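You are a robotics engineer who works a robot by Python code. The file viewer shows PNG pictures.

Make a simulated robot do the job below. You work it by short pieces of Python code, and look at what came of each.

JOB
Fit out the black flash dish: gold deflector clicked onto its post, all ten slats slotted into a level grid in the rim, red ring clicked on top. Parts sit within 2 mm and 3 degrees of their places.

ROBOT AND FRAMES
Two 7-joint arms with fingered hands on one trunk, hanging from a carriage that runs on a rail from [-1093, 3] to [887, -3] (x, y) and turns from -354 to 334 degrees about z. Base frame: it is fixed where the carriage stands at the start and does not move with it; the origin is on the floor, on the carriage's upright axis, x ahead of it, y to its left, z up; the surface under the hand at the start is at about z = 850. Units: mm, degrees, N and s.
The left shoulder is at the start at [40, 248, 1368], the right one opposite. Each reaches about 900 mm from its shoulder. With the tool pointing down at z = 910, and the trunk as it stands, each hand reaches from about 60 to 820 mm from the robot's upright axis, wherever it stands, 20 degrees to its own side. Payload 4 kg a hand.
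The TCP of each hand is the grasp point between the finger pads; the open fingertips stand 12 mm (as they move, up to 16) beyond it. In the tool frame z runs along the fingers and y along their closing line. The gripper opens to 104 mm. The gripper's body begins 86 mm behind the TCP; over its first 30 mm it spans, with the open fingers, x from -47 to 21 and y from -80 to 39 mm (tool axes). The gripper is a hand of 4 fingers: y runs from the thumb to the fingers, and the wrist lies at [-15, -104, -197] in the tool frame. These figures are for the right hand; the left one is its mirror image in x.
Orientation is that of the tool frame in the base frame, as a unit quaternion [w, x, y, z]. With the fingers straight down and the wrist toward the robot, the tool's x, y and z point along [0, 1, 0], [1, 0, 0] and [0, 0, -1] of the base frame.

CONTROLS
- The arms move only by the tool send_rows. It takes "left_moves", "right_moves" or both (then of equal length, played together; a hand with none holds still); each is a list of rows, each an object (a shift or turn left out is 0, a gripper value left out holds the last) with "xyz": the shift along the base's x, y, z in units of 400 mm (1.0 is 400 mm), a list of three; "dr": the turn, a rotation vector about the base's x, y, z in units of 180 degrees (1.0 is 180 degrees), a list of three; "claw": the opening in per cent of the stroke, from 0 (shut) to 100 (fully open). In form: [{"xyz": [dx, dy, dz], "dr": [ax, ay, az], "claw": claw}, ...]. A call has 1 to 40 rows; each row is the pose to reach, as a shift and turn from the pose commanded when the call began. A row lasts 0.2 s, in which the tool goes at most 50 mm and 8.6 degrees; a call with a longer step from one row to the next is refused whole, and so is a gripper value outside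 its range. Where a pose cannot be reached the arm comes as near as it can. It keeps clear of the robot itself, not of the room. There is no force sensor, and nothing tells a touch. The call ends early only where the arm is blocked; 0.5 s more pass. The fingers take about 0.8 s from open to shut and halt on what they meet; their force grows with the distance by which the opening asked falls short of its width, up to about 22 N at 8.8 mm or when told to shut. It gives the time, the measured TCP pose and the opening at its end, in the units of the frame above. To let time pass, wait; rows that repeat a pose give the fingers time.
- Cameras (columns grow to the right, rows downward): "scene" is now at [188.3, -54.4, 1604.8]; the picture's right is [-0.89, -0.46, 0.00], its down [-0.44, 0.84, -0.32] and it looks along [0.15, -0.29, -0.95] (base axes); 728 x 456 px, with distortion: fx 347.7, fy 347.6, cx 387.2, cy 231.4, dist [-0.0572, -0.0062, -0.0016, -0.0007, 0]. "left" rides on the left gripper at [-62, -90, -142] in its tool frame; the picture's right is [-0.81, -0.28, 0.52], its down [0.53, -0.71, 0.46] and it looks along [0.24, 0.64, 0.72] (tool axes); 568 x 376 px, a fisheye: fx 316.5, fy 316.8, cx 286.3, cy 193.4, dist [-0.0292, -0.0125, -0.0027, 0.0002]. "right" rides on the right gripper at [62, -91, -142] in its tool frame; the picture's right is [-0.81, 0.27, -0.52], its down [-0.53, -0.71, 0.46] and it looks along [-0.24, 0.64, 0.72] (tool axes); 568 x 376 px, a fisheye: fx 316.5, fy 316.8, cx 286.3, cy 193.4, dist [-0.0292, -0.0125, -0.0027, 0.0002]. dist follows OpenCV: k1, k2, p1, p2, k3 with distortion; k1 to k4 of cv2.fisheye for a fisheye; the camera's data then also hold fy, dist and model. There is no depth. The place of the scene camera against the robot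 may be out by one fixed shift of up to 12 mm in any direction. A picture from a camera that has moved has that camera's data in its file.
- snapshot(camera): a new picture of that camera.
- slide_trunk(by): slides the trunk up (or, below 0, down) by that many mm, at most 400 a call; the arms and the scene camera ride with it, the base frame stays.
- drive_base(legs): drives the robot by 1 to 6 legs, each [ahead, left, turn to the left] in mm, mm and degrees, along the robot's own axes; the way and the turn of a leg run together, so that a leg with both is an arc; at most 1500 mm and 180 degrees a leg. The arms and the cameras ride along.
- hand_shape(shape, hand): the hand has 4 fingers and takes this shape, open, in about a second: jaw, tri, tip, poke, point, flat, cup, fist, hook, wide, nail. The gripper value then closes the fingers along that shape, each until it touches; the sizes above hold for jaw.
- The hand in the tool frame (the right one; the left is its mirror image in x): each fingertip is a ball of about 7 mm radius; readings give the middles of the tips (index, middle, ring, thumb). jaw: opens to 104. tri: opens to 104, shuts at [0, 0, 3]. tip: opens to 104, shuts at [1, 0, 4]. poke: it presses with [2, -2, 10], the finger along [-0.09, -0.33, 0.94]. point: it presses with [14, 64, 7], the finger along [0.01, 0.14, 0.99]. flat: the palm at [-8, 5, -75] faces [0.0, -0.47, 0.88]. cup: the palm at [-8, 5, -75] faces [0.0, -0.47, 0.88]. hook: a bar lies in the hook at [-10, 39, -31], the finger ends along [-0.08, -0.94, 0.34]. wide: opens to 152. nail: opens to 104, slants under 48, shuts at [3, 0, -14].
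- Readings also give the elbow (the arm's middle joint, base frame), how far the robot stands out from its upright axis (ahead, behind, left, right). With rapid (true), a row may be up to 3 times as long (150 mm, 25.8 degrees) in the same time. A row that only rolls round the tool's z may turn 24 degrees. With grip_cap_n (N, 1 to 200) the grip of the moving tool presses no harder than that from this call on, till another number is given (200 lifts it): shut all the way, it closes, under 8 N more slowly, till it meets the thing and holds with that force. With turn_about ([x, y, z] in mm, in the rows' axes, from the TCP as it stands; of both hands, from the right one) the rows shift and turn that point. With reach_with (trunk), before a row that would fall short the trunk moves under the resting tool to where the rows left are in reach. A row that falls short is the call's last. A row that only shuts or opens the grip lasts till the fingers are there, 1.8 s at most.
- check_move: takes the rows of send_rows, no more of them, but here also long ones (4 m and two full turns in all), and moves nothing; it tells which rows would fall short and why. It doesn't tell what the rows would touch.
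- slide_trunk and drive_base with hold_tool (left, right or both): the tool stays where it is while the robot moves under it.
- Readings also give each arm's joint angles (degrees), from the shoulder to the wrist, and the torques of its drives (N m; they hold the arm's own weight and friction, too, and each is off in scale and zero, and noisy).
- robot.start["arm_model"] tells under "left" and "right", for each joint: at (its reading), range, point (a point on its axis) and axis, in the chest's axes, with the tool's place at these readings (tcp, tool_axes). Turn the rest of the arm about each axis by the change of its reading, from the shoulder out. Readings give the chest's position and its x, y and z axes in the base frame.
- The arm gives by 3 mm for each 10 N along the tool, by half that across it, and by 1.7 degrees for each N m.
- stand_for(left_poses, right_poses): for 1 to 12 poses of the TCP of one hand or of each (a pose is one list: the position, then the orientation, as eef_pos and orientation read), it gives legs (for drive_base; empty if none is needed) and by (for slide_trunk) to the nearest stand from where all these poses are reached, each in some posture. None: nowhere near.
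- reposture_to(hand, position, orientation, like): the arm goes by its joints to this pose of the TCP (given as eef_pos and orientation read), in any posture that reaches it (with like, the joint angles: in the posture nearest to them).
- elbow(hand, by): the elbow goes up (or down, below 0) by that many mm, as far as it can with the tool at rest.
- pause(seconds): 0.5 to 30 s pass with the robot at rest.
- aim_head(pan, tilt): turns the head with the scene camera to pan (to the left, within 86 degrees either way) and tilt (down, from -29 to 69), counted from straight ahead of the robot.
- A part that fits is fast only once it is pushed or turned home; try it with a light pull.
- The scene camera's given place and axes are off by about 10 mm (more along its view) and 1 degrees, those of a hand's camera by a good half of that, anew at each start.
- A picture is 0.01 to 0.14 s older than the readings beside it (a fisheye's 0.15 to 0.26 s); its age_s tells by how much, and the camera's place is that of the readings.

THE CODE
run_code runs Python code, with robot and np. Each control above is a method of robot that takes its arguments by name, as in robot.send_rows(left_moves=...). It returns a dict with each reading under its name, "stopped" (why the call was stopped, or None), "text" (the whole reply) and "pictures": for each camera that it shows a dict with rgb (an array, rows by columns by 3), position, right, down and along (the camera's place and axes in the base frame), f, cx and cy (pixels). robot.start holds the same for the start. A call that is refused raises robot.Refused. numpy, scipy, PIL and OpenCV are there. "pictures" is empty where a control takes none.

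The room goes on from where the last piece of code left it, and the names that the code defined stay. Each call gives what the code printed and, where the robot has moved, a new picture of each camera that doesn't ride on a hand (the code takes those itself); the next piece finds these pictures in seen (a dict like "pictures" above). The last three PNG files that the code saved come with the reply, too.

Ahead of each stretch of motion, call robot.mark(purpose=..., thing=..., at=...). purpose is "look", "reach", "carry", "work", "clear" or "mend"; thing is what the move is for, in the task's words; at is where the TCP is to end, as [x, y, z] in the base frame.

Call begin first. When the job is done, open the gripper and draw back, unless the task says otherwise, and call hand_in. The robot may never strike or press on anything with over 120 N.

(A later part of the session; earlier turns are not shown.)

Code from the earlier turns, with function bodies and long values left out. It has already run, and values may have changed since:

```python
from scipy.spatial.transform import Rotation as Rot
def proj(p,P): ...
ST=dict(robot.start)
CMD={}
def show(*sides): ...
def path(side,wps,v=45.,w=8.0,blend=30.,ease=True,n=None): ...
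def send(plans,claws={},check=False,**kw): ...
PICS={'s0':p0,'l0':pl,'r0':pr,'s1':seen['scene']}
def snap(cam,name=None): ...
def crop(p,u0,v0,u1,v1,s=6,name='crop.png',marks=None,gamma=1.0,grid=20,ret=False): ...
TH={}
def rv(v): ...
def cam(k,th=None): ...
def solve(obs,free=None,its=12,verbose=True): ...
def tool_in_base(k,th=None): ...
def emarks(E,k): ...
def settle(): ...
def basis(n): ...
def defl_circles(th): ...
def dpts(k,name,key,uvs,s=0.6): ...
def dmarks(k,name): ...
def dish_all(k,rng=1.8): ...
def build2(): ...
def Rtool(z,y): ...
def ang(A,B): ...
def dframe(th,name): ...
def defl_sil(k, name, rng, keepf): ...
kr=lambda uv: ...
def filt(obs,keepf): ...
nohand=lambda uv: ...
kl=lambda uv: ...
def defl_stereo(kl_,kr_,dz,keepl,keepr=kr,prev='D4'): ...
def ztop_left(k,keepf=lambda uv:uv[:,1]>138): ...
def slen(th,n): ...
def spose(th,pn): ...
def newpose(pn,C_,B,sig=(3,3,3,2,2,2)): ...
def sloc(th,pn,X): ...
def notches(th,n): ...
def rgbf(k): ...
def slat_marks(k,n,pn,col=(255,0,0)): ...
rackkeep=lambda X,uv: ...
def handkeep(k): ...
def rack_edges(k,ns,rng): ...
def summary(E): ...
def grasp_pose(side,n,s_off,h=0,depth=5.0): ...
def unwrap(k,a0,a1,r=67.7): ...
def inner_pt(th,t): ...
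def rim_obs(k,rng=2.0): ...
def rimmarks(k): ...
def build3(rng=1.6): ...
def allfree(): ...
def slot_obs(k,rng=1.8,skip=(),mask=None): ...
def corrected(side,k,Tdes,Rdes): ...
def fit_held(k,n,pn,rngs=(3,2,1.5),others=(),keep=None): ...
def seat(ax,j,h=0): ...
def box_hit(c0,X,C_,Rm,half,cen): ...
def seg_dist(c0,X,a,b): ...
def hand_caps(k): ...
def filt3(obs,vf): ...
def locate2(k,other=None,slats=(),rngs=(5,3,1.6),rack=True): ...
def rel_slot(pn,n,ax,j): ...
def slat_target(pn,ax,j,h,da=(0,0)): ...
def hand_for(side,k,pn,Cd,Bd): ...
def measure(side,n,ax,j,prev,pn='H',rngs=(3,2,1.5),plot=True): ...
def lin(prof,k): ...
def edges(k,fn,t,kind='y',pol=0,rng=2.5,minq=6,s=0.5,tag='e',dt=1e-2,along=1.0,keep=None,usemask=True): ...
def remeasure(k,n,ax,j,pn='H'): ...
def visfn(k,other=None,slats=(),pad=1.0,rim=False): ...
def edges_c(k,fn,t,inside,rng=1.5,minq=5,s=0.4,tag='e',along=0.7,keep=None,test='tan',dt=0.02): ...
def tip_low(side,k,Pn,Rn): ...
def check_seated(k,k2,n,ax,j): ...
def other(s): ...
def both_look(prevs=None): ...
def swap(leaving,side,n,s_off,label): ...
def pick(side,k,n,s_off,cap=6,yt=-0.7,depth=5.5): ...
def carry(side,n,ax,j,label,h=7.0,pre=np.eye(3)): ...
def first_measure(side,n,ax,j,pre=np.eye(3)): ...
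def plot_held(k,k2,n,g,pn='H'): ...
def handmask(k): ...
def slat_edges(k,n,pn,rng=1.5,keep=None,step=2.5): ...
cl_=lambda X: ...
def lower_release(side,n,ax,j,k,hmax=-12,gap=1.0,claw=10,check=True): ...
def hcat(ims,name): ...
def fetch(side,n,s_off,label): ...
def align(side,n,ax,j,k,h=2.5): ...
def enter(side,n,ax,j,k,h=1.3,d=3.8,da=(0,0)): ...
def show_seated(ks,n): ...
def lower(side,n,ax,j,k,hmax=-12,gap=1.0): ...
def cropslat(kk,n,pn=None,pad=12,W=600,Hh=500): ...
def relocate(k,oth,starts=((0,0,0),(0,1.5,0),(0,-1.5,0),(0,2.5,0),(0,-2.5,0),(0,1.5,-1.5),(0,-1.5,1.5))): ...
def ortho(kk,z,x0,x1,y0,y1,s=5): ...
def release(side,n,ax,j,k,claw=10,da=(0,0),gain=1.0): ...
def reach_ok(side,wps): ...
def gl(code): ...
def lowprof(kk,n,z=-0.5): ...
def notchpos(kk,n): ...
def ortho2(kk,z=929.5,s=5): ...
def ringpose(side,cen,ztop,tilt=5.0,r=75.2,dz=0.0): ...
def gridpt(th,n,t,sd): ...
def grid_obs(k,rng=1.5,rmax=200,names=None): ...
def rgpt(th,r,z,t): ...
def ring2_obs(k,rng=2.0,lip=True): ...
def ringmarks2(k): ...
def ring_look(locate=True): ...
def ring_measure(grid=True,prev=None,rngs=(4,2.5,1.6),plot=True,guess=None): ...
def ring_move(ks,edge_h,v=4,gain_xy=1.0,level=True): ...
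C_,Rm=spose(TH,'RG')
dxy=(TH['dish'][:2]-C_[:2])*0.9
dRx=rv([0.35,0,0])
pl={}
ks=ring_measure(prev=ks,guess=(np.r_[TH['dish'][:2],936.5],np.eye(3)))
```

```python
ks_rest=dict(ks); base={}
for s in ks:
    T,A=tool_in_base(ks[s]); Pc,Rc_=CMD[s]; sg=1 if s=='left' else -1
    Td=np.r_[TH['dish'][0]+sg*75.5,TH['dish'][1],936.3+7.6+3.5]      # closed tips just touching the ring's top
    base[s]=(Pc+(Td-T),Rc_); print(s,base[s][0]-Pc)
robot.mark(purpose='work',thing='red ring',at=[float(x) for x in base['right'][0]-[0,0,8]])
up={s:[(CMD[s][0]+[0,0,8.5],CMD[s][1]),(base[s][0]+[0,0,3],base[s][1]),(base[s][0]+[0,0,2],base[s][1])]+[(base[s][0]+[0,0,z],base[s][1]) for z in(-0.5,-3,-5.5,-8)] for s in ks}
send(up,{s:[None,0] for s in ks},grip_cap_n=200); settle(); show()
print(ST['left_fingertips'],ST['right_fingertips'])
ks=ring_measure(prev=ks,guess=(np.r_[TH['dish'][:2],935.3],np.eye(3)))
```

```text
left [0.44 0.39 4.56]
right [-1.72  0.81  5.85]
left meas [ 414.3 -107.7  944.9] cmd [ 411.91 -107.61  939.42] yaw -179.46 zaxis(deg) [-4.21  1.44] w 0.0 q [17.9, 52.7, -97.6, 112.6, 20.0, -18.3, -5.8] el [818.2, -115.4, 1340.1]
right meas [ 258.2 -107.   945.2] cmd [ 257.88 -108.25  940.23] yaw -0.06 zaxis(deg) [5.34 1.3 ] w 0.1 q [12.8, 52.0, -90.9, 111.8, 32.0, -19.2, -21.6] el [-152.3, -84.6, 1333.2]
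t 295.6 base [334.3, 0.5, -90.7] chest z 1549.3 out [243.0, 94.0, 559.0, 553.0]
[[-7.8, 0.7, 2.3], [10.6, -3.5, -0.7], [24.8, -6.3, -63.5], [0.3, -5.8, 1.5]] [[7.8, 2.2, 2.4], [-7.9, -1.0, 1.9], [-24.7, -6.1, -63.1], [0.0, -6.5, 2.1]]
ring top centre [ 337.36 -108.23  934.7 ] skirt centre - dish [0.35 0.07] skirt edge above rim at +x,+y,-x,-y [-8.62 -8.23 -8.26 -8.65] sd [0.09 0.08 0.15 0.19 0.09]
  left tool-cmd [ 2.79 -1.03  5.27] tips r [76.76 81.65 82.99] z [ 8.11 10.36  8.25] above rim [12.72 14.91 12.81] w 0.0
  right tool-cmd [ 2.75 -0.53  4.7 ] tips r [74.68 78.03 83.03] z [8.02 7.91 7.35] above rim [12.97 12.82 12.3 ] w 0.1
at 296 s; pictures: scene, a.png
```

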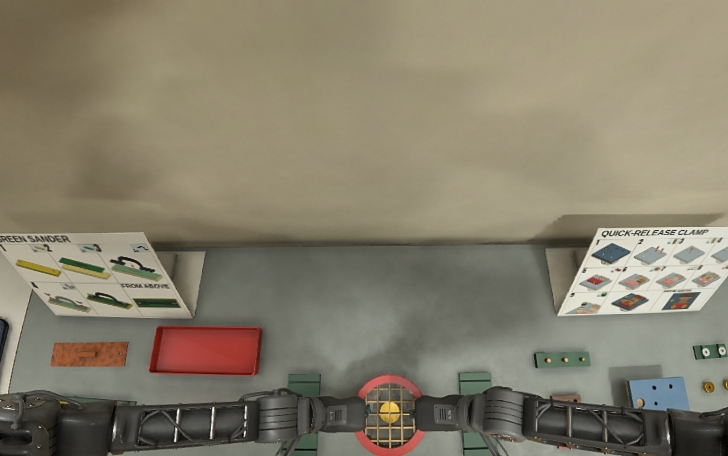

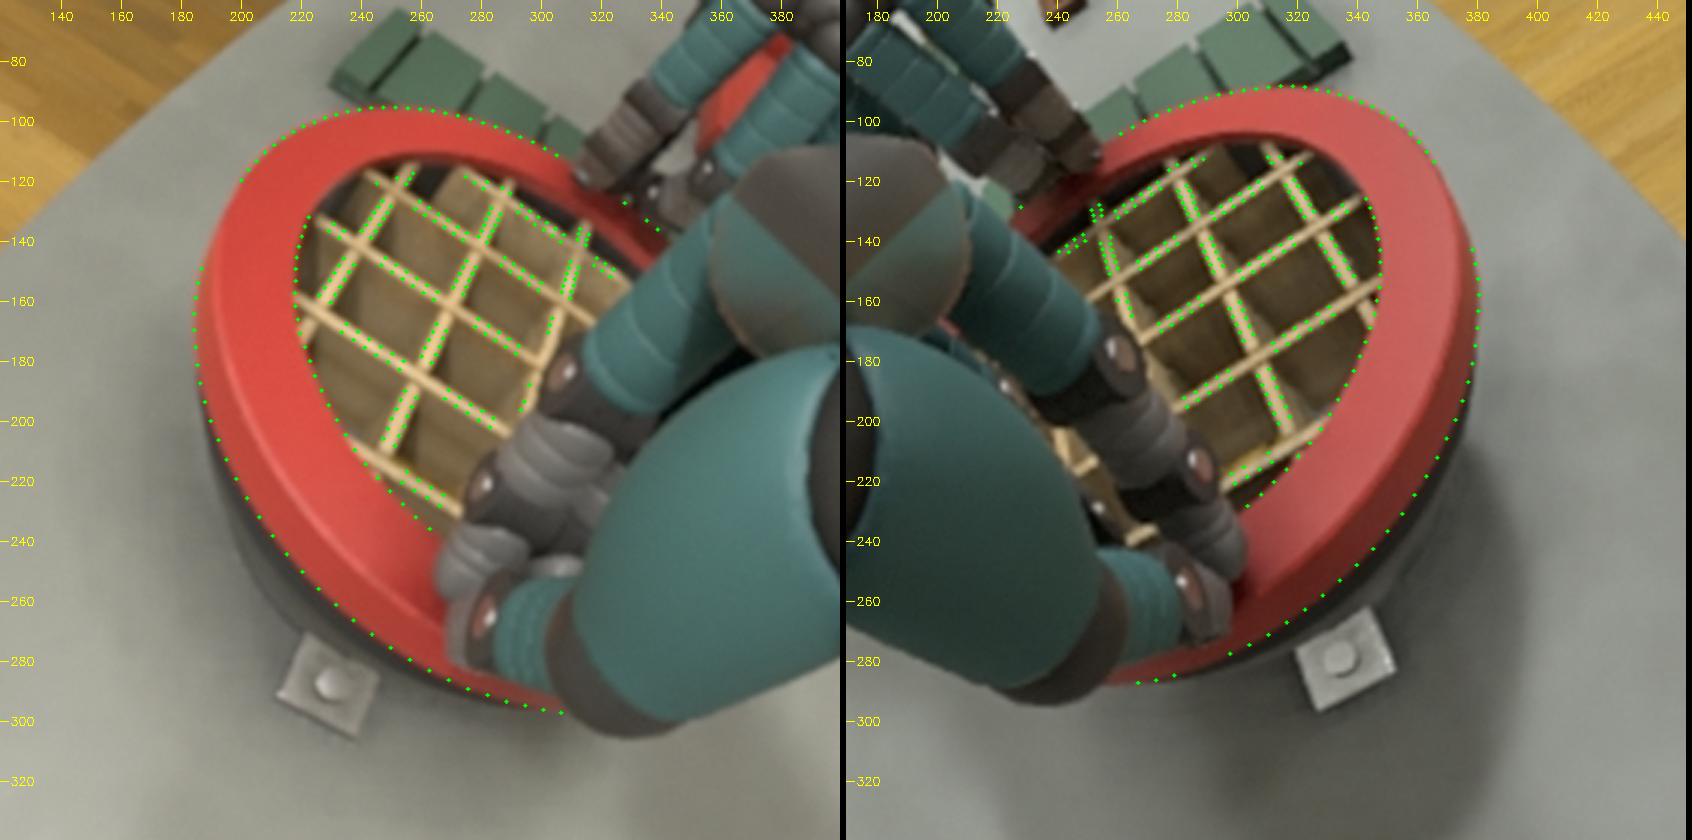

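```python
ks_press=dict(ks); RG_press=(TH['RG'].copy(),TH['RG_B'].copy()); print(ks_press,ks_rest)
def refit_ring(pair,guess,freex=()):
    newpose('RG',guess,np.eye(3),(3,3,3,3,3,.01))
    for rng in (3,1.6,1.4):
        ob=[]
        for s in pair: ob+=filt3(ring2_obs(pair[s],rng,lip=rng<3),visfn(pair[s],pair[other(s)]))
        sd=solve(ob,free=['RG']+(['lip'] if rng<3 else [])+list(freex),verbose=False,its=6)
    print(pair,TH['RG'],'lip',TH['lip'],sd['lip'],sum(len(o[2]) for o in ob if o[5]=='ringl'))
    return ob
pair={'left':'l107','right':'r107'}; ob=refit_ring(pair,[337.1,-108.1,951.7])
t_=np.linspace(0,2*np.pi,240)
def lipmarks(kk): return [(proj(cam(kk),rgpt(TH,TH['ring'][4],z,t_))[::3],col,'p') for z,col in((0,(0,255,255)),(-TH['lip'][0],(255,255,0)))]
ims=[crop(PICS['r107'],235,80,320,130,10,gamma=0.7,ret=True,marks=emarks(ob,'r107')),crop(PICS['l107'],250,75,335,125,10,gamma=0.7,ret=True,marks=emarks(ob,'l107'))]
hcat(ims,'a.png')
ob=refit_ring(ks_rest,[337,-108.2,936.3]); ob=refit_ring(ks_press,[337,-108.2,934.7])
ims=[crop(PICS[kk],235,90,320,140,10,gamma=0.55,ret=True) for kk in (ks_rest['right'],ks_press['right'])]
hcat(ims,'b.png')
```

```text
{'left': 'l111', 'right': 'r111'} {'left': 'l110', 'right': 'r110'}
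{'left': 'l107', 'right': 'r107'} [ 337.09 -108.11  951.66   -0.79    0.39    0.  ] lip [3.98] [0.21] 30
{'left': 'l110', 'right': 'r110'} [ 336.99 -108.18  936.31   -0.36    0.01    0.  ] lip [4.28] [0.23] 25
{'left': 'l111', 'right': 'r111'} [ 337.37 -108.23  934.68    0.18    0.12    0.  ] lip [4.2] [0.21] 36
at 296 s; pictures: a.png, b.png
```

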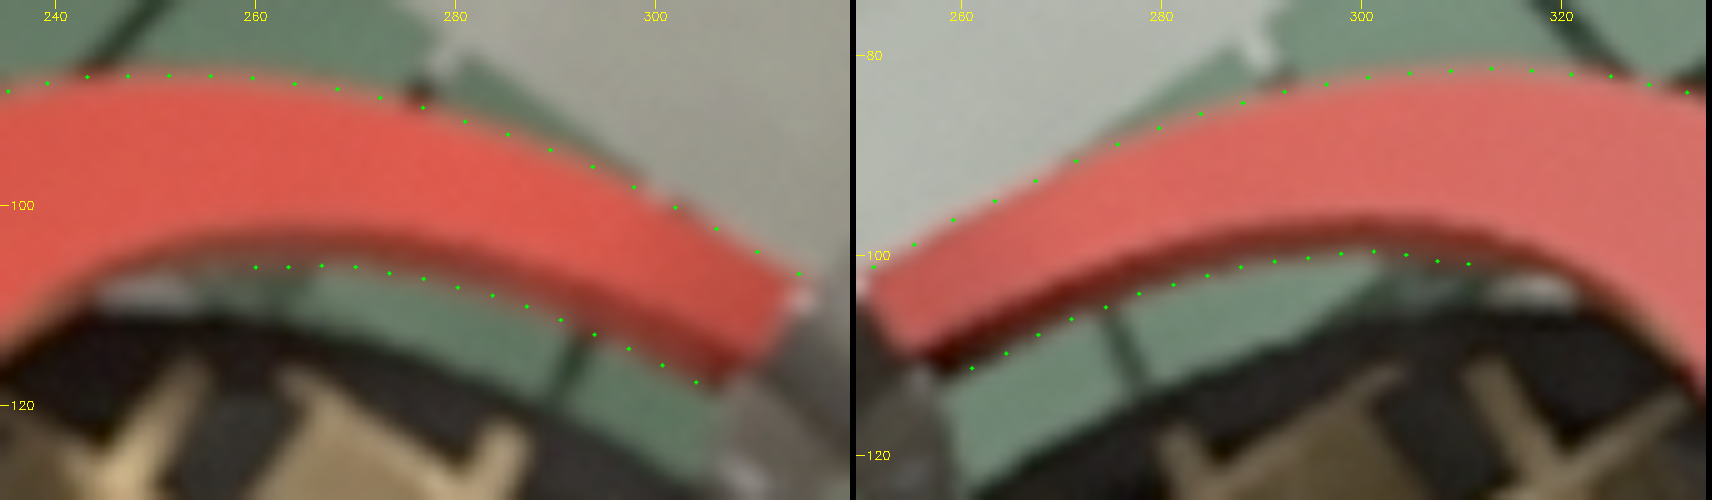

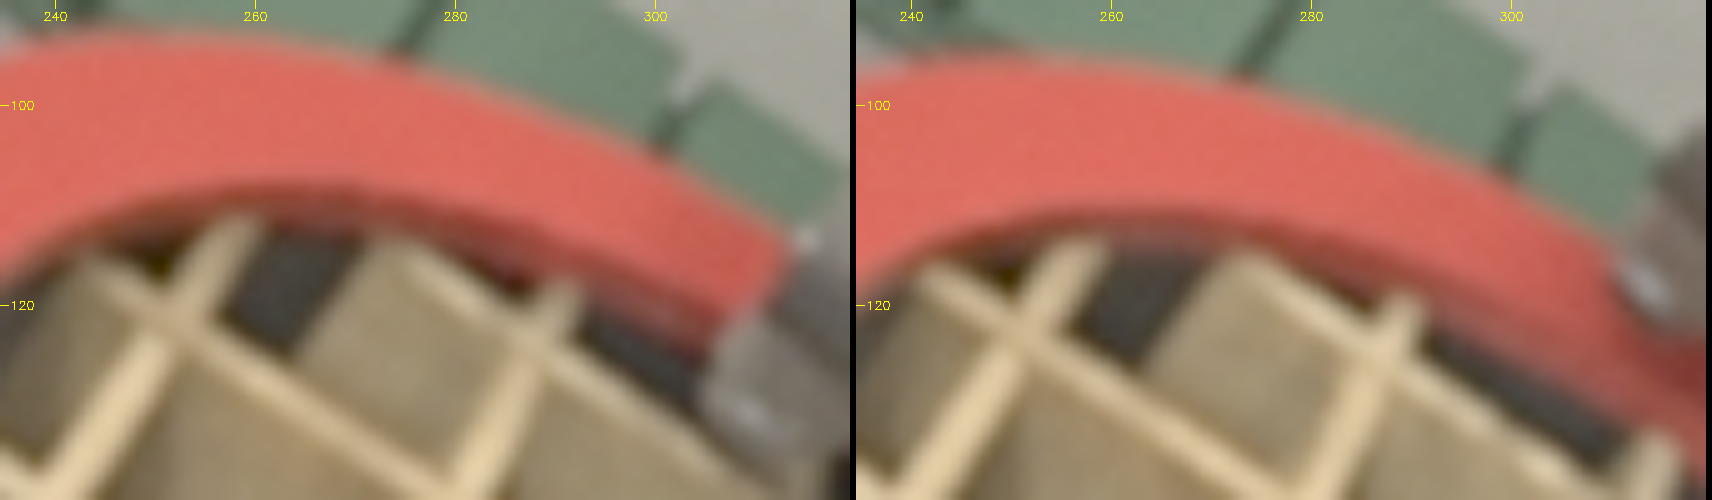

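```python
pl={s:[(CMD[s][0]+np.array([-1.6 if s=='left' else 1.2,0,-3.5])*f_,CMD[s][1]) for f_ in(0.5,1.0)] for s in ks}
send(pl); settle(); show()
print(ST['left_fingertips'],ST['right_fingertips'])
ks=ring_measure(prev=ks,guess=(np.r_[TH['dish'][:2],934.5],np.eye(3)))
```

```text
left meas [ 414.  -107.6  944.8] cmd [ 410.31 -107.61  935.92] yaw -179.54 zaxis(deg) [-4.14  1.52] w 0.0 q [17.8, 52.6, -97.5, 112.6, 19.9, -18.6, -5.7] el [821.3, -111.0, 1340.9]
right meas [ 258.4 -107.   945.1] cmd [ 259.08 -108.25  936.73] yaw -0.22 zaxis(deg) [5.18 1.29] w 0.1 q [12.7, 51.9, -90.7, 111.8, 31.9, -19.5, -21.4] el [-151.6, -81.9, 1330.9]
t 296.7 base [334.3, 0.5, -90.7] chest z 1550.1 out [243.0, 94.0, 559.0, 552.0]
[[-7.8, 0.1, 1.5], [10.6, -3.5, -0.7], [25.4, -3.3, -66.1], [0.3, -5.8, 1.5]] [[7.8, 2.2, 2.4], [-7.9, -1.0, 1.9], [-24.9, -3.6, -65.0], [0.0, -6.5, 2.1]]
ring top centre [ 337.37 -108.23  934.69] skirt centre - dish [0.36 0.07] skirt edge above rim at +x,+y,-x,-y [-8.64 -8.26 -8.27 -8.64] sd [0.09 0.08 0.15 0.19 0.09]
  left tool-cmd [ 4.11 -0.97  8.72] tips r [77.13 81.36 82.7 ] z [ 8.83 10.34  8.22] above rim [13.41 14.88 12.78] w 0.0
  right tool-cmd [ 1.78 -0.56  8.18] tips r [74.46 77.83 82.81] z [8.02 7.89 7.36] above rim [12.95 12.8  12.3 ] w 0.1
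at 297 s; pictures: scene, a.png
```

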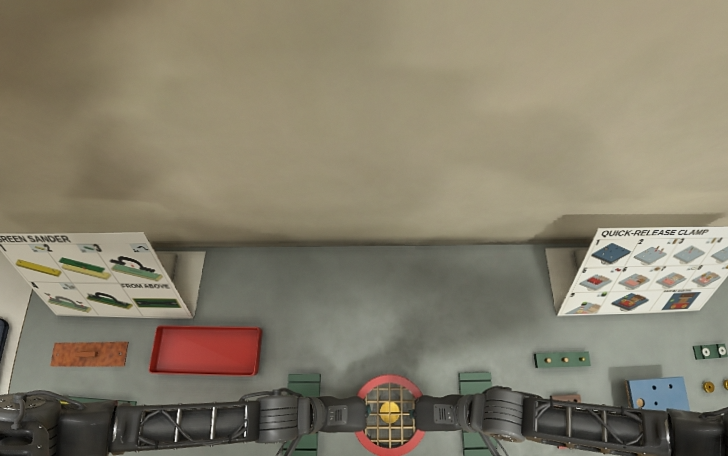

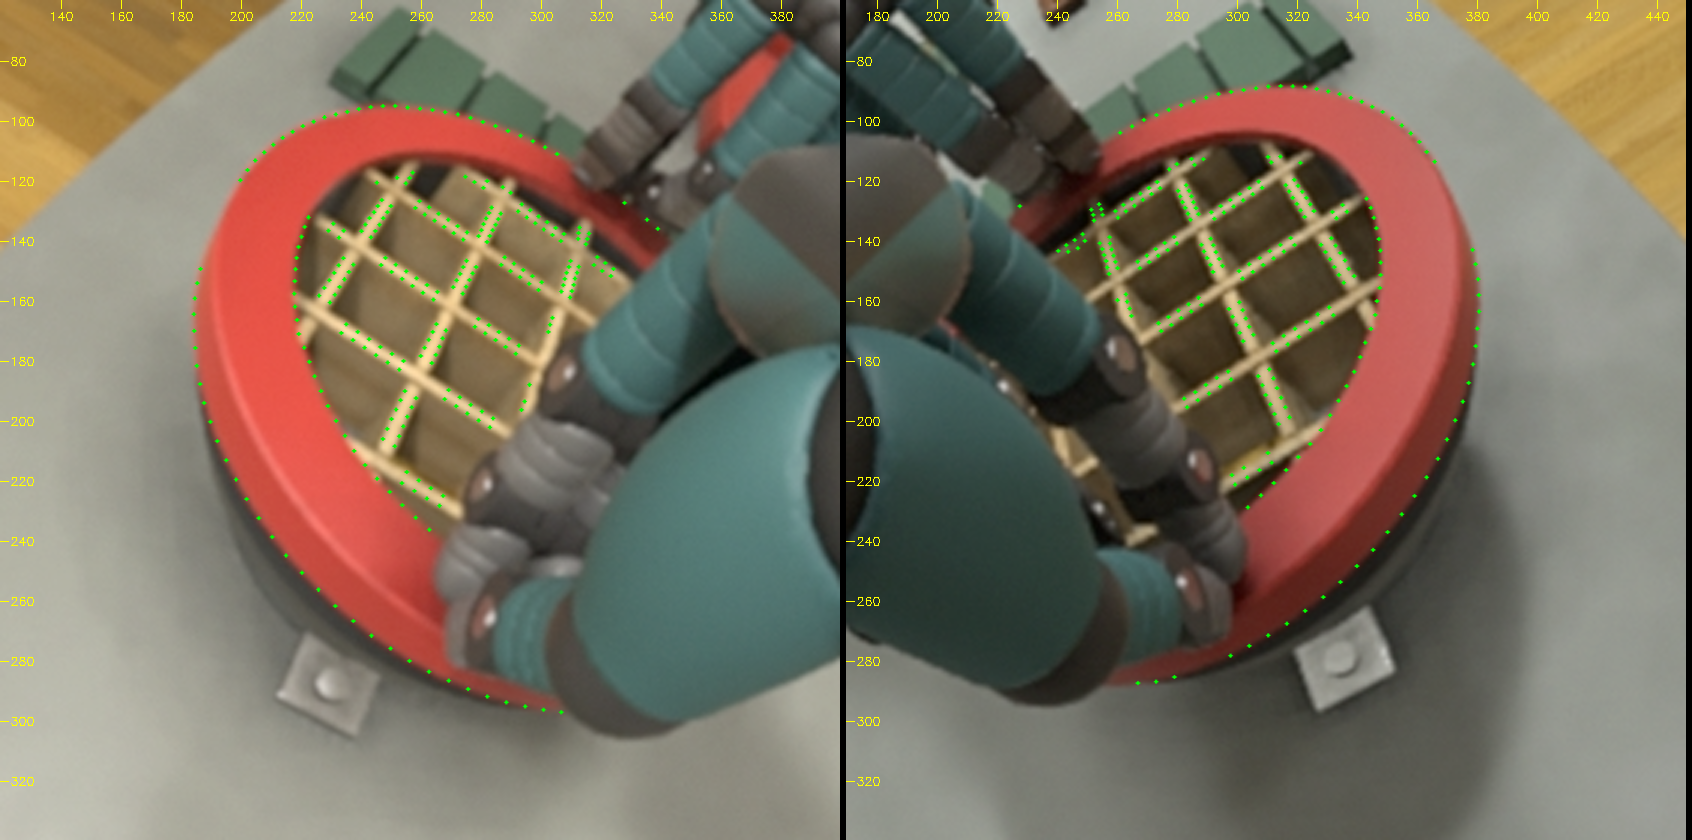

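```python
OFT={'left':np.array([0.9,-0.6,-0.2]),'right':np.array([3.3,-0.2,-0.6])}
TT={'left':np.array([0,-27.6,3.3]),'right':np.array([-0.3,-26.2,3.0])}
def thumbpose(s,r,z,tilt=17):
    _,Rg=ringpose(s,TH['dish'],935,tilt=tilt); sg=1 if s=='left' else -1
    return np.r_[TH['dish'][0]+sg*r,TH['dish'][1],z]-Rg@TT[s]-OFT[s],Rg
robot.mark(purpose='work',thing='red ring',at=[float(x) for x in thumbpose('right',90,932)[0]])
pl={}
for s in ks:
    Pb,Rb=base[s]; Pt,Rt=thumbpose(s,94.8,928.5); Pm,Rm_=thumbpose(s,98.5,940.5,tilt=11)
    pl[s]=[(Pb+[0,0,-3],Rb),(Pb+[0,0,3.5],Rb),(Pb+[0,0,4],Rb),(Pm,Rm_),((Pm+2*Pt)/3,ringpose(s,TH['dish'],935,tilt=15)[1]),(Pt,Rt)]
    print(s,[q[0].round(1) for q in pl[s]])
cl={s:[None,None,35] for s in ks}
t=send(pl,cl,check=True); print(t)
if t.startswith('every row'):
    send(pl,cl); settle(); show()
    print(ST['left_fingertips'],ST['right_fingertips'])
    ks=ring_measure(prev=ks,guess=(np.r_[TH['dish'][:2],935.0],np.eye(3)))
```

```text
left [array([ 411.9, -107.6,  944.4]), array([ 411.9, -107.6,  950.9]), array([ 411.9, -107.6,  951.4]), array([ 408.1, -107.7,  949.2]), array([ 406.3, -107.7,  943. ]), array([ 405.5, -107.7,  939.9])]
right [array([ 257.9, -108.3,  945.2]), array([ 257.9, -108.3,  951.7]), array([ 257.9, -108.3,  952.2]), array([ 260.3, -107.8,  949. ]), array([ 262.2, -107.8,  942.8]), array([ 263.1, -107.8,  939.6])]
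every row is in reach
left fingertips at the last pose, as now bent (base frame): [[405.0, -100.0, 938.0], [409.0, -119.0, 940.0], [429.0, -134.0, 1002.0], [411.0, -108.0, 936.0]]
right fingertips at the last pose, as now bent (base frame): [[266.0, -101.0, 938.0], [263.0, -116.0, 938.0], [241.0, -133.0, 1001.0], [258.0, -108.0, 936.0]]
left meas [ 405.5 -109.8  939.9] cmd [ 405.45 -107.67  939.93] yaw -179.94 zaxis(deg) [-16.67  -0.17] w 36.1 q [20.2, 52.7, -102.5, 105.6, 21.0, 2.4, -7.8] el [820.7, -116.6, 1342.8]
right meas [ 262.4 -108.   939.5] cmd [ 263.06 -107.77  939.63] yaw 0.28 zaxis(deg) [16.36 -0.13] w 36.7 q [24.6, 51.1, -107.1, 105.3, 41.1, 2.2, -26.6] el [-151.3, -118.5, 1338.6]
t 299.8 base [334.3, 0.5, -90.7] chest z 1549.9 out [243.0, 94.0, 563.0, 559.0]
[[-9.2, 25.8, 3.8], [9.8, 24.7, 3.9], [24.9, -7.3, -54.6], [0.6, -25.5, 2.4]] [[8.7, 24.8, 4.0], [-8.1, 24.7, 4.2], [-23.9, -6.5, -55.9], [0.2, -27.3, 3.4]]
ring top centre [ 337.42 -108.16  935.13] skirt centre - dish [0.42 0.07] skirt edge above rim at +x,+y,-x,-y [-8.16 -8.29 -7.87 -7.73] sd [0.11 0.09 0.11 0.15 0.08]
  left tool-cmd [ 0.62 -2.02 -0.53] tips r [43.54 45.33 92.34] z [ 8.34  7.89 -5.4 ] above rim [13.42 13.04 -0.37] w 36.1
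  right tool-cmd [ 3.12  0.34 -0.67] tips r [47.31 46.96 96.44] z [ 6.97  6.75 -7.37] above rim [12.21 12.05 -2.01] w 36.7
at 300 s; pictures: scene, a.png
```

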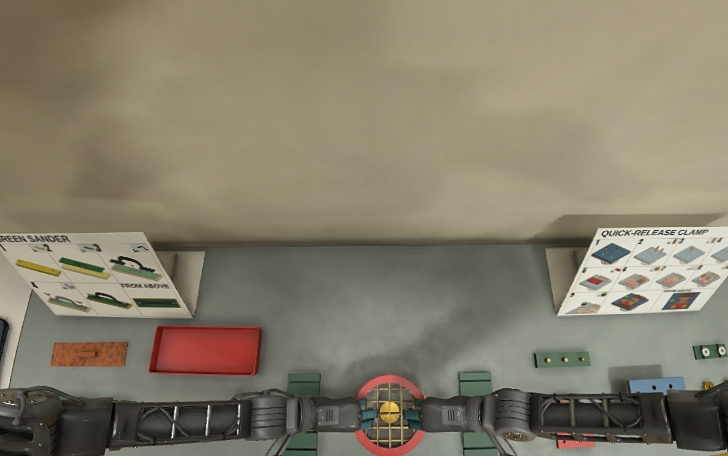

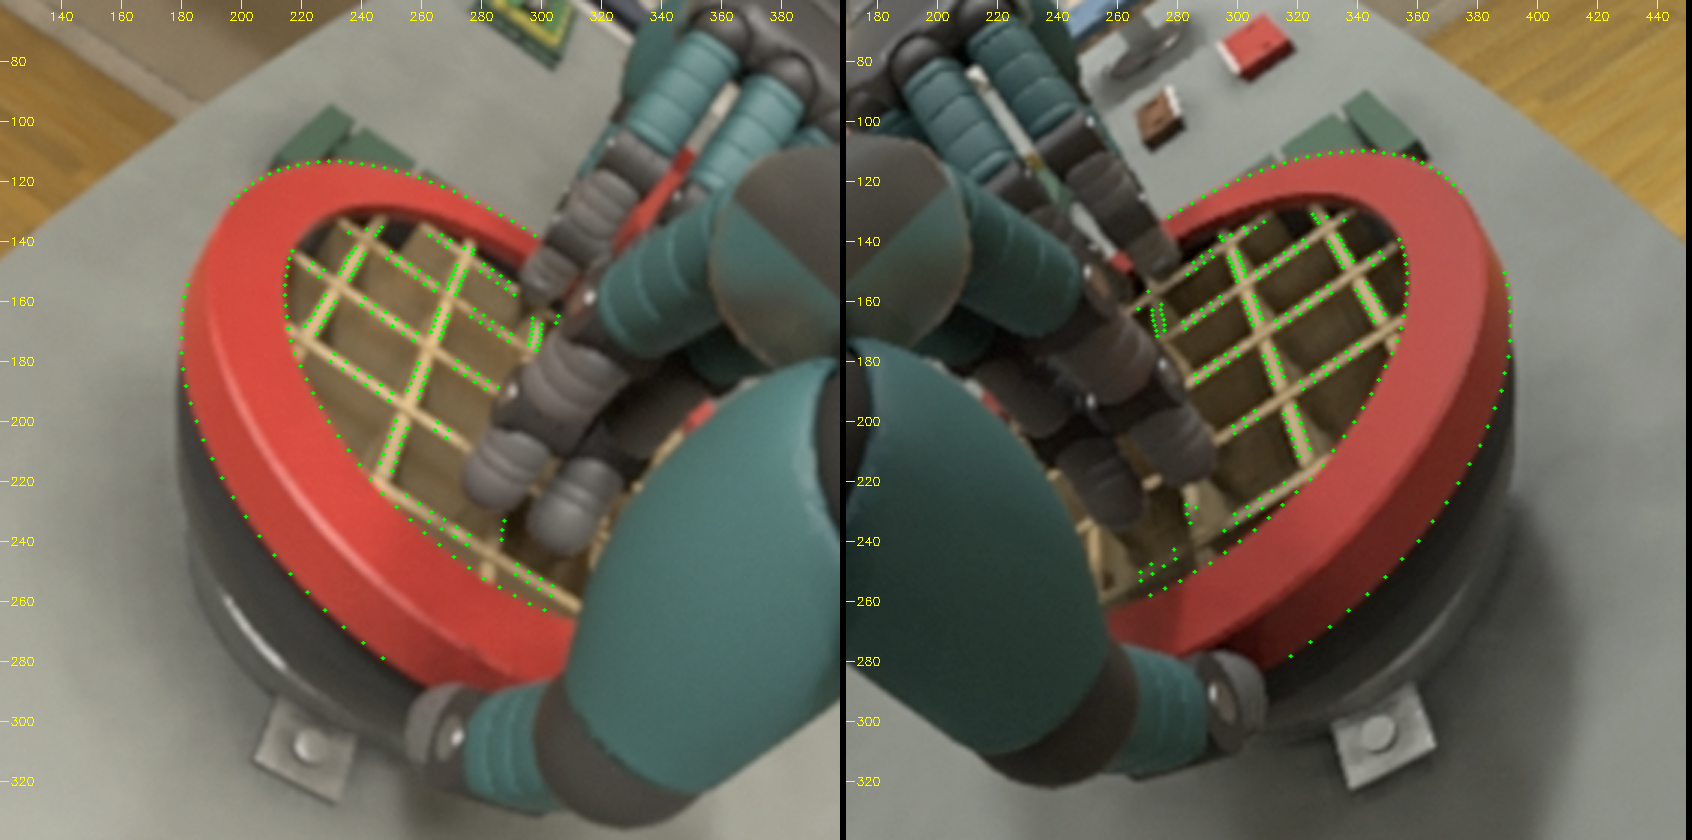

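```python
ks_free=dict(ks); dx={'left':-3.8,'right':5.9}
pl={s:[(CMD[s][0]+[dx[s]*.6,0,0],CMD[s][1]),(CMD[s][0]+[dx[s],0,0],CMD[s][1]),(CMD[s][0]+[dx[s],0,1.5],CMD[s][1]),(CMD[s][0]+[dx[s],0,3.8],CMD[s][1])] for s in ks}
q0={s:np.array(ST[s+'_joint torques']) for s in ks}
send(pl); settle(); show()
print(ST['left_fingertips'],ST['right_fingertips'])
for s in ks: print(s,np.array(ST[s+'_joint torques'])-q0[s])
ks=ring_measure(prev=ks,guess=(np.r_[TH['dish'][:2],936.0],np.eye(3)))
```

```text
left meas [ 403.  -108.4  943.3] cmd [ 401.65 -107.67  943.73] yaw 179.92 zaxis(deg) [-16.67   0.01] w 36.6 q [19.9, 52.8, -102.0, 106.3, 20.9, 1.6, -7.9] el [821.0, -115.9, 1341.1]
right meas [ 269.3 -106.8  943.1] cmd [ 268.96 -107.77  943.43] yaw 0.28 zaxis(deg) [16.36 -0.13] w 36.0 q [23.3, 51.0, -105.3, 106.0, 40.9, 0.7, -26.8] el [-150.4, -116.5, 1339.5]
t 301.6 base [334.4, 0.5, -90.7] chest z 1549.9 out [243.0, 94.0, 563.0, 557.0]
[[-9.2, 25.8, 3.8], [9.8, 24.7, 3.9], [24.9, -7.3, -54.6], [0.2, -27.8, 2.9]] [[8.7, 24.8, 4.0], [-8.1, 24.7, 4.2], [-23.9, -6.5, -55.9], [0.2, -27.3, 3.4]]
left [ 0.5  -0.91 -0.12  0.8   0.06  0.55  0.  ]
right [ 0.43 -0.24  0.25  0.79  0.03  0.13 -0.02]
ring top centre [ 337.41 -108.18  935.1 ] skirt centre - dish [0.41 0.06] skirt edge above rim at +x,+y,-x,-y [-8.16 -8.26 -7.92 -7.82] sd [0.1  0.09 0.11 0.15 0.08]
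  left tool-cmd [ 1.75 -1.45 -0.78] tips r [41.03 42.6  91.72] z [11.87 11.43 -2.97] above rim [16.95 16.56  2.06] w 36.6
  right tool-cmd [ 3.37 -0.05 -0.78] tips r [41.22 40.94 90.3 ] z [10.7  10.48 -3.58] above rim [15.89 15.72  1.71] w 36.0
at 302 s; pictures: scene, a.png
```

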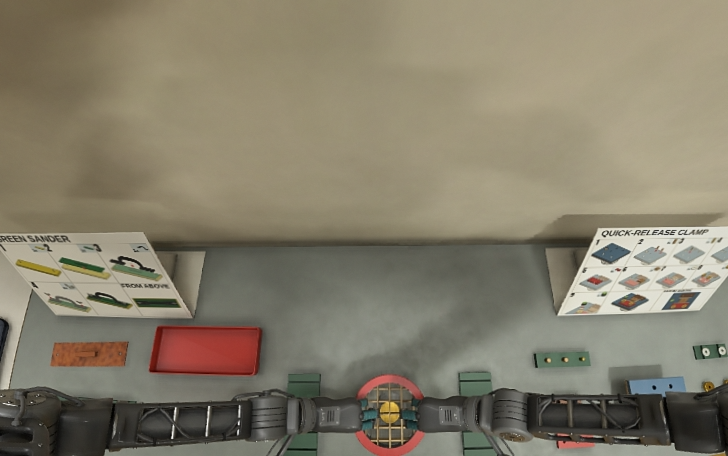

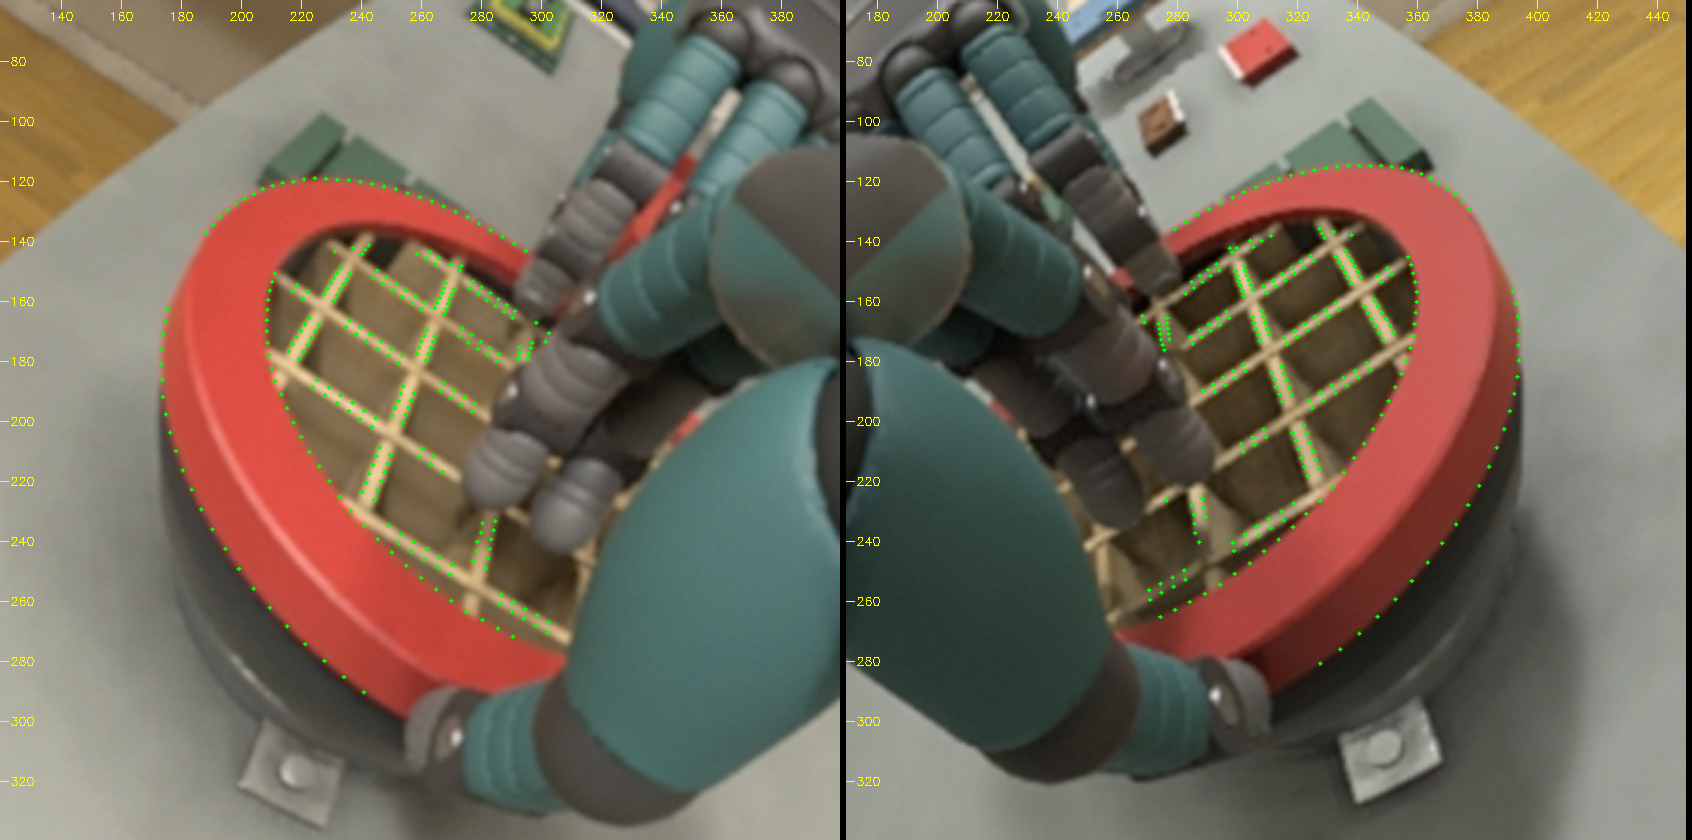

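```python
dx={'left':-0.8,'right':3.2}
pl={s:[(CMD[s][0]+[dx[s]*.2,0,-3],CMD[s][1]),(CMD[s][0]+[dx[s],0,-3.2],CMD[s][1]),(CMD[s][0]+[dx[s],0,-1.5],CMD[s][1]),(CMD[s][0]+[dx[s],0,0.8],CMD[s][1])] for s in ks}
send(pl); settle(); show()
print(ST['left_fingertips'],ST['right_fingertips'])
for s in ks: print(s,np.array(ST[s+'_joint torques'])-q0[s])
ks=ring_measure(prev=ks,guess=(np.r_[TH['dish'][:2],936.0],np.eye(3)))
```

```text
left meas [ 402.3 -108.2  943.5] cmd [ 400.85 -107.67  944.53] yaw -179.93 zaxis(deg) [-16.59  -0.09] w 35.9 q [19.7, 52.8, -101.8, 106.4, 20.8, 1.4, -7.9] el [821.7, -113.0, 1339.9]
right meas [ 269.9 -107.9  942.8] cmd [ 272.16 -107.77  944.23] yaw 0.10 zaxis(deg) [16.44 -0.07] w 37.2 q [23.5, 50.7, -105.6, 105.8, 40.9, 1.0, -26.7] el [-150.7, -117.7, 1335.9]
t 303.4 base [334.3, 0.5, -90.7] chest z 1548.8 out [243.0, 94.0, 563.0, 556.0]
[[-9.2, 25.8, 3.8], [9.8, 24.7, 3.9], [24.9, -7.3, -54.6], [0.2, -27.8, 2.9]] [[8.7, 24.8, 4.0], [-8.1, 24.7, 4.2], [-23.9, -6.5, -55.9], [0.1, -28.0, 2.3]]
left [ 0.06 -1.98 -0.15  1.86  0.07  0.78  0.04]
right [ 0.57 -2.28  0.35  1.92  0.06  0.74  0.06]
ring top centre [ 337.39 -108.13  935.11] skirt centre - dish [0.38 0.1 ] skirt edge above rim at +x,+y,-x,-y [-8.17 -8.3  -7.88 -7.76] sd [0.1  0.09 0.11 0.15 0.08]
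  left tool-cmd [ 2.17 -1.15 -1.36] tips r [40.72 42.19 91.39] z [12.03 11.6  -2.68] above rim [17.1  16.73  2.33] w 35.9
  right tool-cmd [ 1.47 -0.12 -1.42] tips r [39.88 39.69 89.9 ] z [10.92 10.71 -2.72] above rim [16.13 15.98  2.62] w 37.2
at 303 s; pictures: scene, a.png
```

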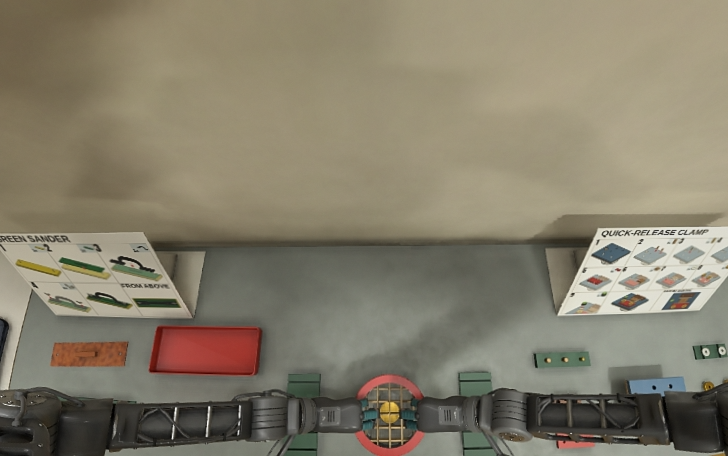

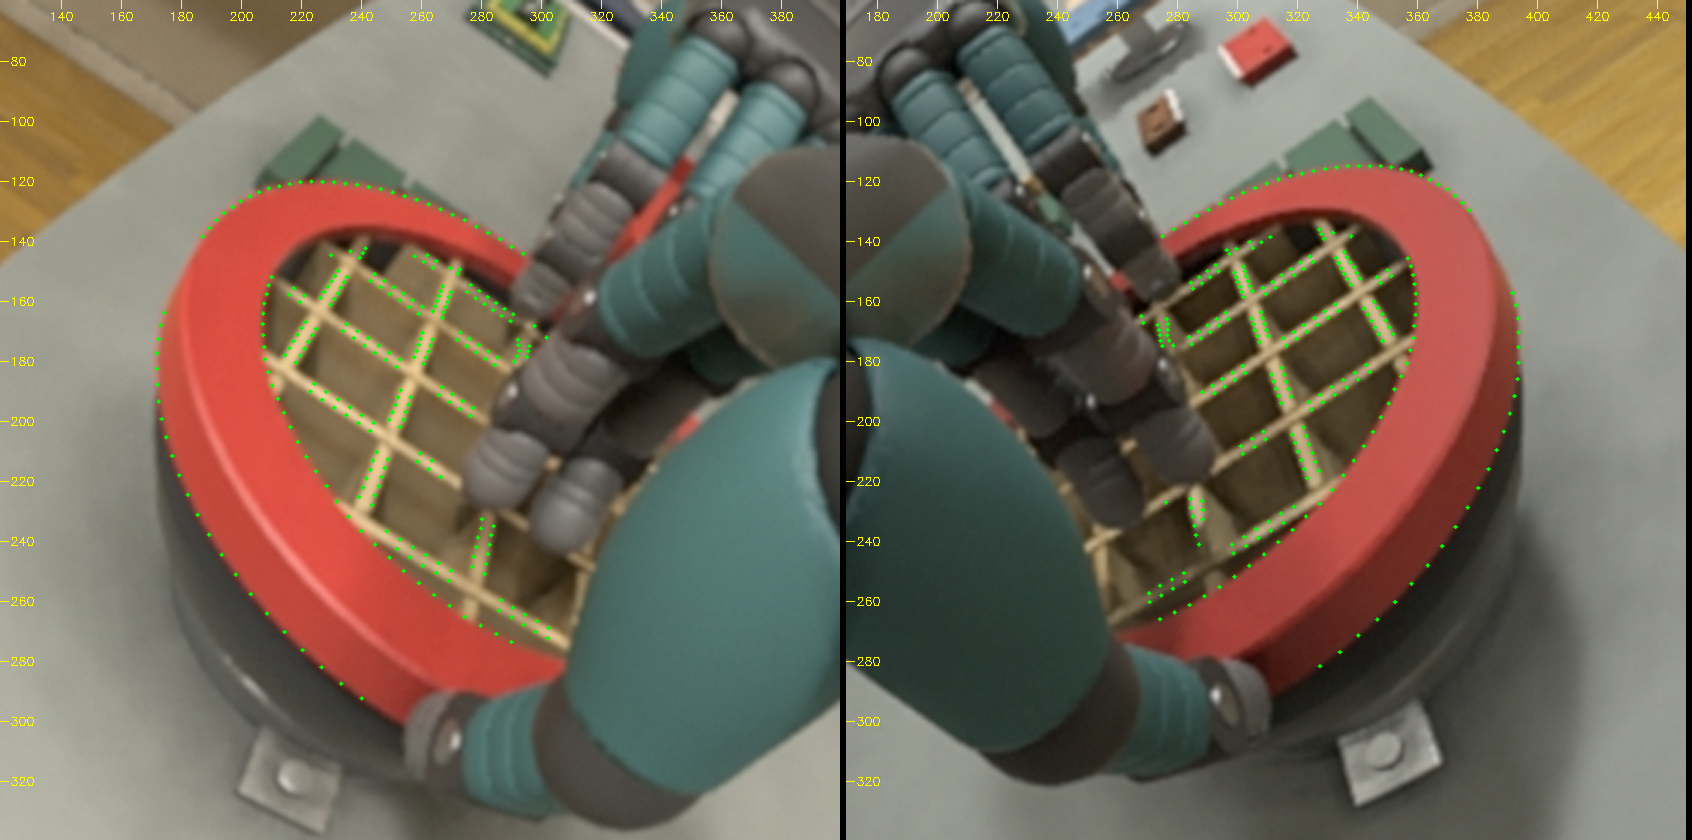

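```python
pl={}
for s in ks:
    sg=1 if s=='left' else -1; Pc,Rc_=CMD[s]; Re=ringpose(s,TH['dish'],935,tilt=5)[1]; Pe=np.array([337+sg*165,-140,1015.])
    keep_=CMD[s]; first=[(Pc+[sg*5,0,-0.8],Rc_)]; CMD[s]=first[0]
    pl[s]=first+path(s,[(Pc+[sg*12,0,32],None),(Pe,Re)],v=32,w=5,blend=18,n=6); CMD[s]=keep_
robot.mark(purpose='clear',thing='red ring',at=[float(x) for x in pl['right'][-1][0]])
cl={s:[None,None,None,50,75,100] for s in ks}
t=send(pl,cl,check=True); print(t)
if t.startswith('every row'):
    send(pl,cl); settle(); show()
    ks=ring_measure(guess=(np.r_[TH['dish'][:2],935.0],np.eye(3)),plot=False)
    hcat([crop(PICS[ks['right']],100,40,340,260,4,gamma=0.8,ret=True),crop(PICS[ks['left']],230,40,470,260,4,gamma=0.8,ret=True)],'a.png')
    snap('scene','sF'); crop(PICS['sF'],335,360,445,456,8,'b.png',gamma=0.9)
```

```text
every row is in reach
left fingertips at the last pose, as now bent (base frame): [[477.0, -131.0, 1013.0], [477.0, -149.0, 1013.0], [514.0, -165.0, 1069.0], [529.0, -140.0, 1010.0]]
right fingertips at the last pose, as now bent (base frame): [[198.0, -131.0, 1013.0], [198.0, -148.0, 1013.0], [161.0, -165.0, 1070.0], [145.0, -140.0, 1009.0]]
left meas [ 502.4 -140.7 1013.9] cmd [ 502. -140. 1015.] yaw -179.93 zaxis(deg) [-5.02 -0.33] w 97.0 q [46.0, 70.5, -121.2, 125.0, 28.9, -8.8, -9.8] el [875.8, -130.0, 1444.9]
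right meas [ 172.3 -141.9 1015.2] cmd [ 172. -140. 1015.] yaw 0.09 zaxis(deg) [ 4.86 -0.16] w 101.6 q [36.8, 70.1, -109.6, 124.9, 46.2, -13.2, -28.9] el [-212.0, -104.7, 1433.9]
t 306.2 base [334.3, 0.5, -90.7] chest z 1548.8 out [243.0, 94.0, 622.0, 617.0]
ring top centre [ 337.34 -108.38  934.98] skirt centre - dish [ 0.34 -0.11] skirt edge above rim at +x,+y,-x,-y [-8.26 -8.15 -8.06 -8.16] sd [0.09 0.08 0.09 0.13 0.09]
  left tool-cmd [ 0.12 -1.05 -1.72] tips r [108.64 114.15 225.34] z [80.29 80.36 72.07] above rim [85.2  85.27 76.83] w 97.0
  right tool-cmd [ 3.16 -1.65  0.31] tips r [106.05 111.14 224.51] z [81.8  81.35 72.75] above rim [86.97 86.52 78.07] w 101.6
at 310 s; pictures: scene, a.png, b.png
```

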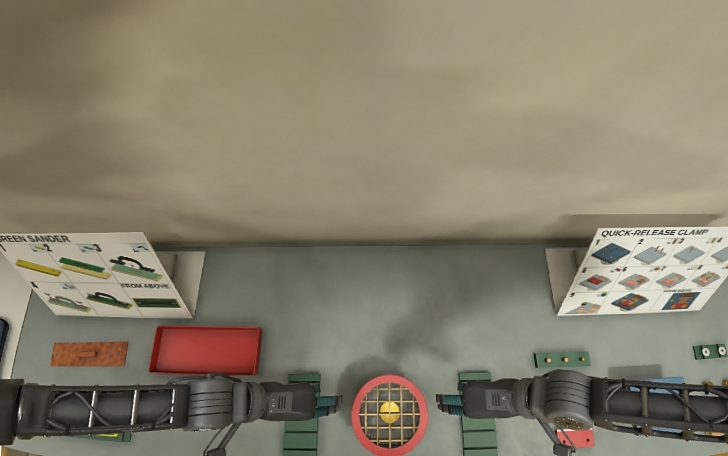

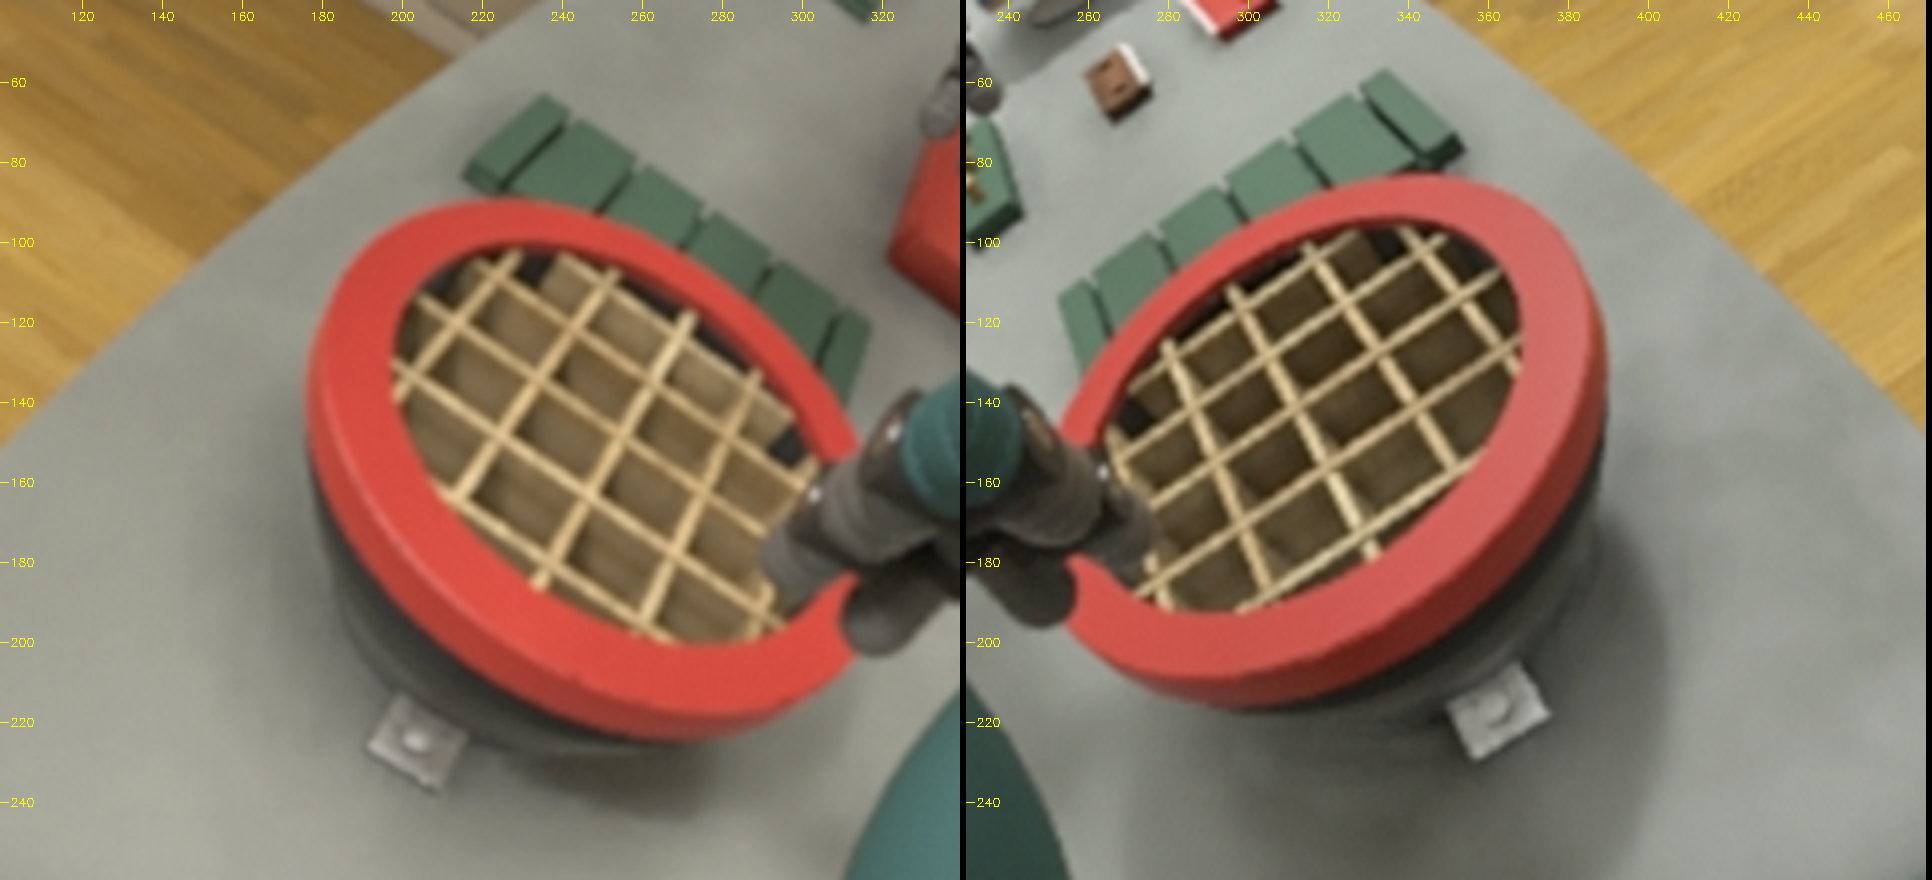

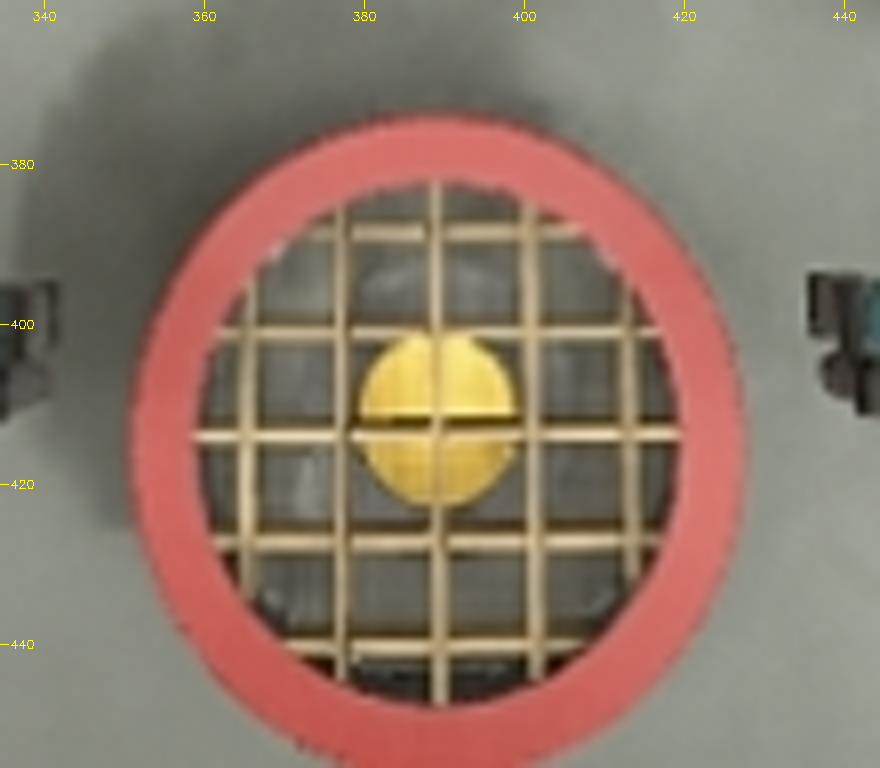

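Request:
hand_in()

```text
Handed in.
```

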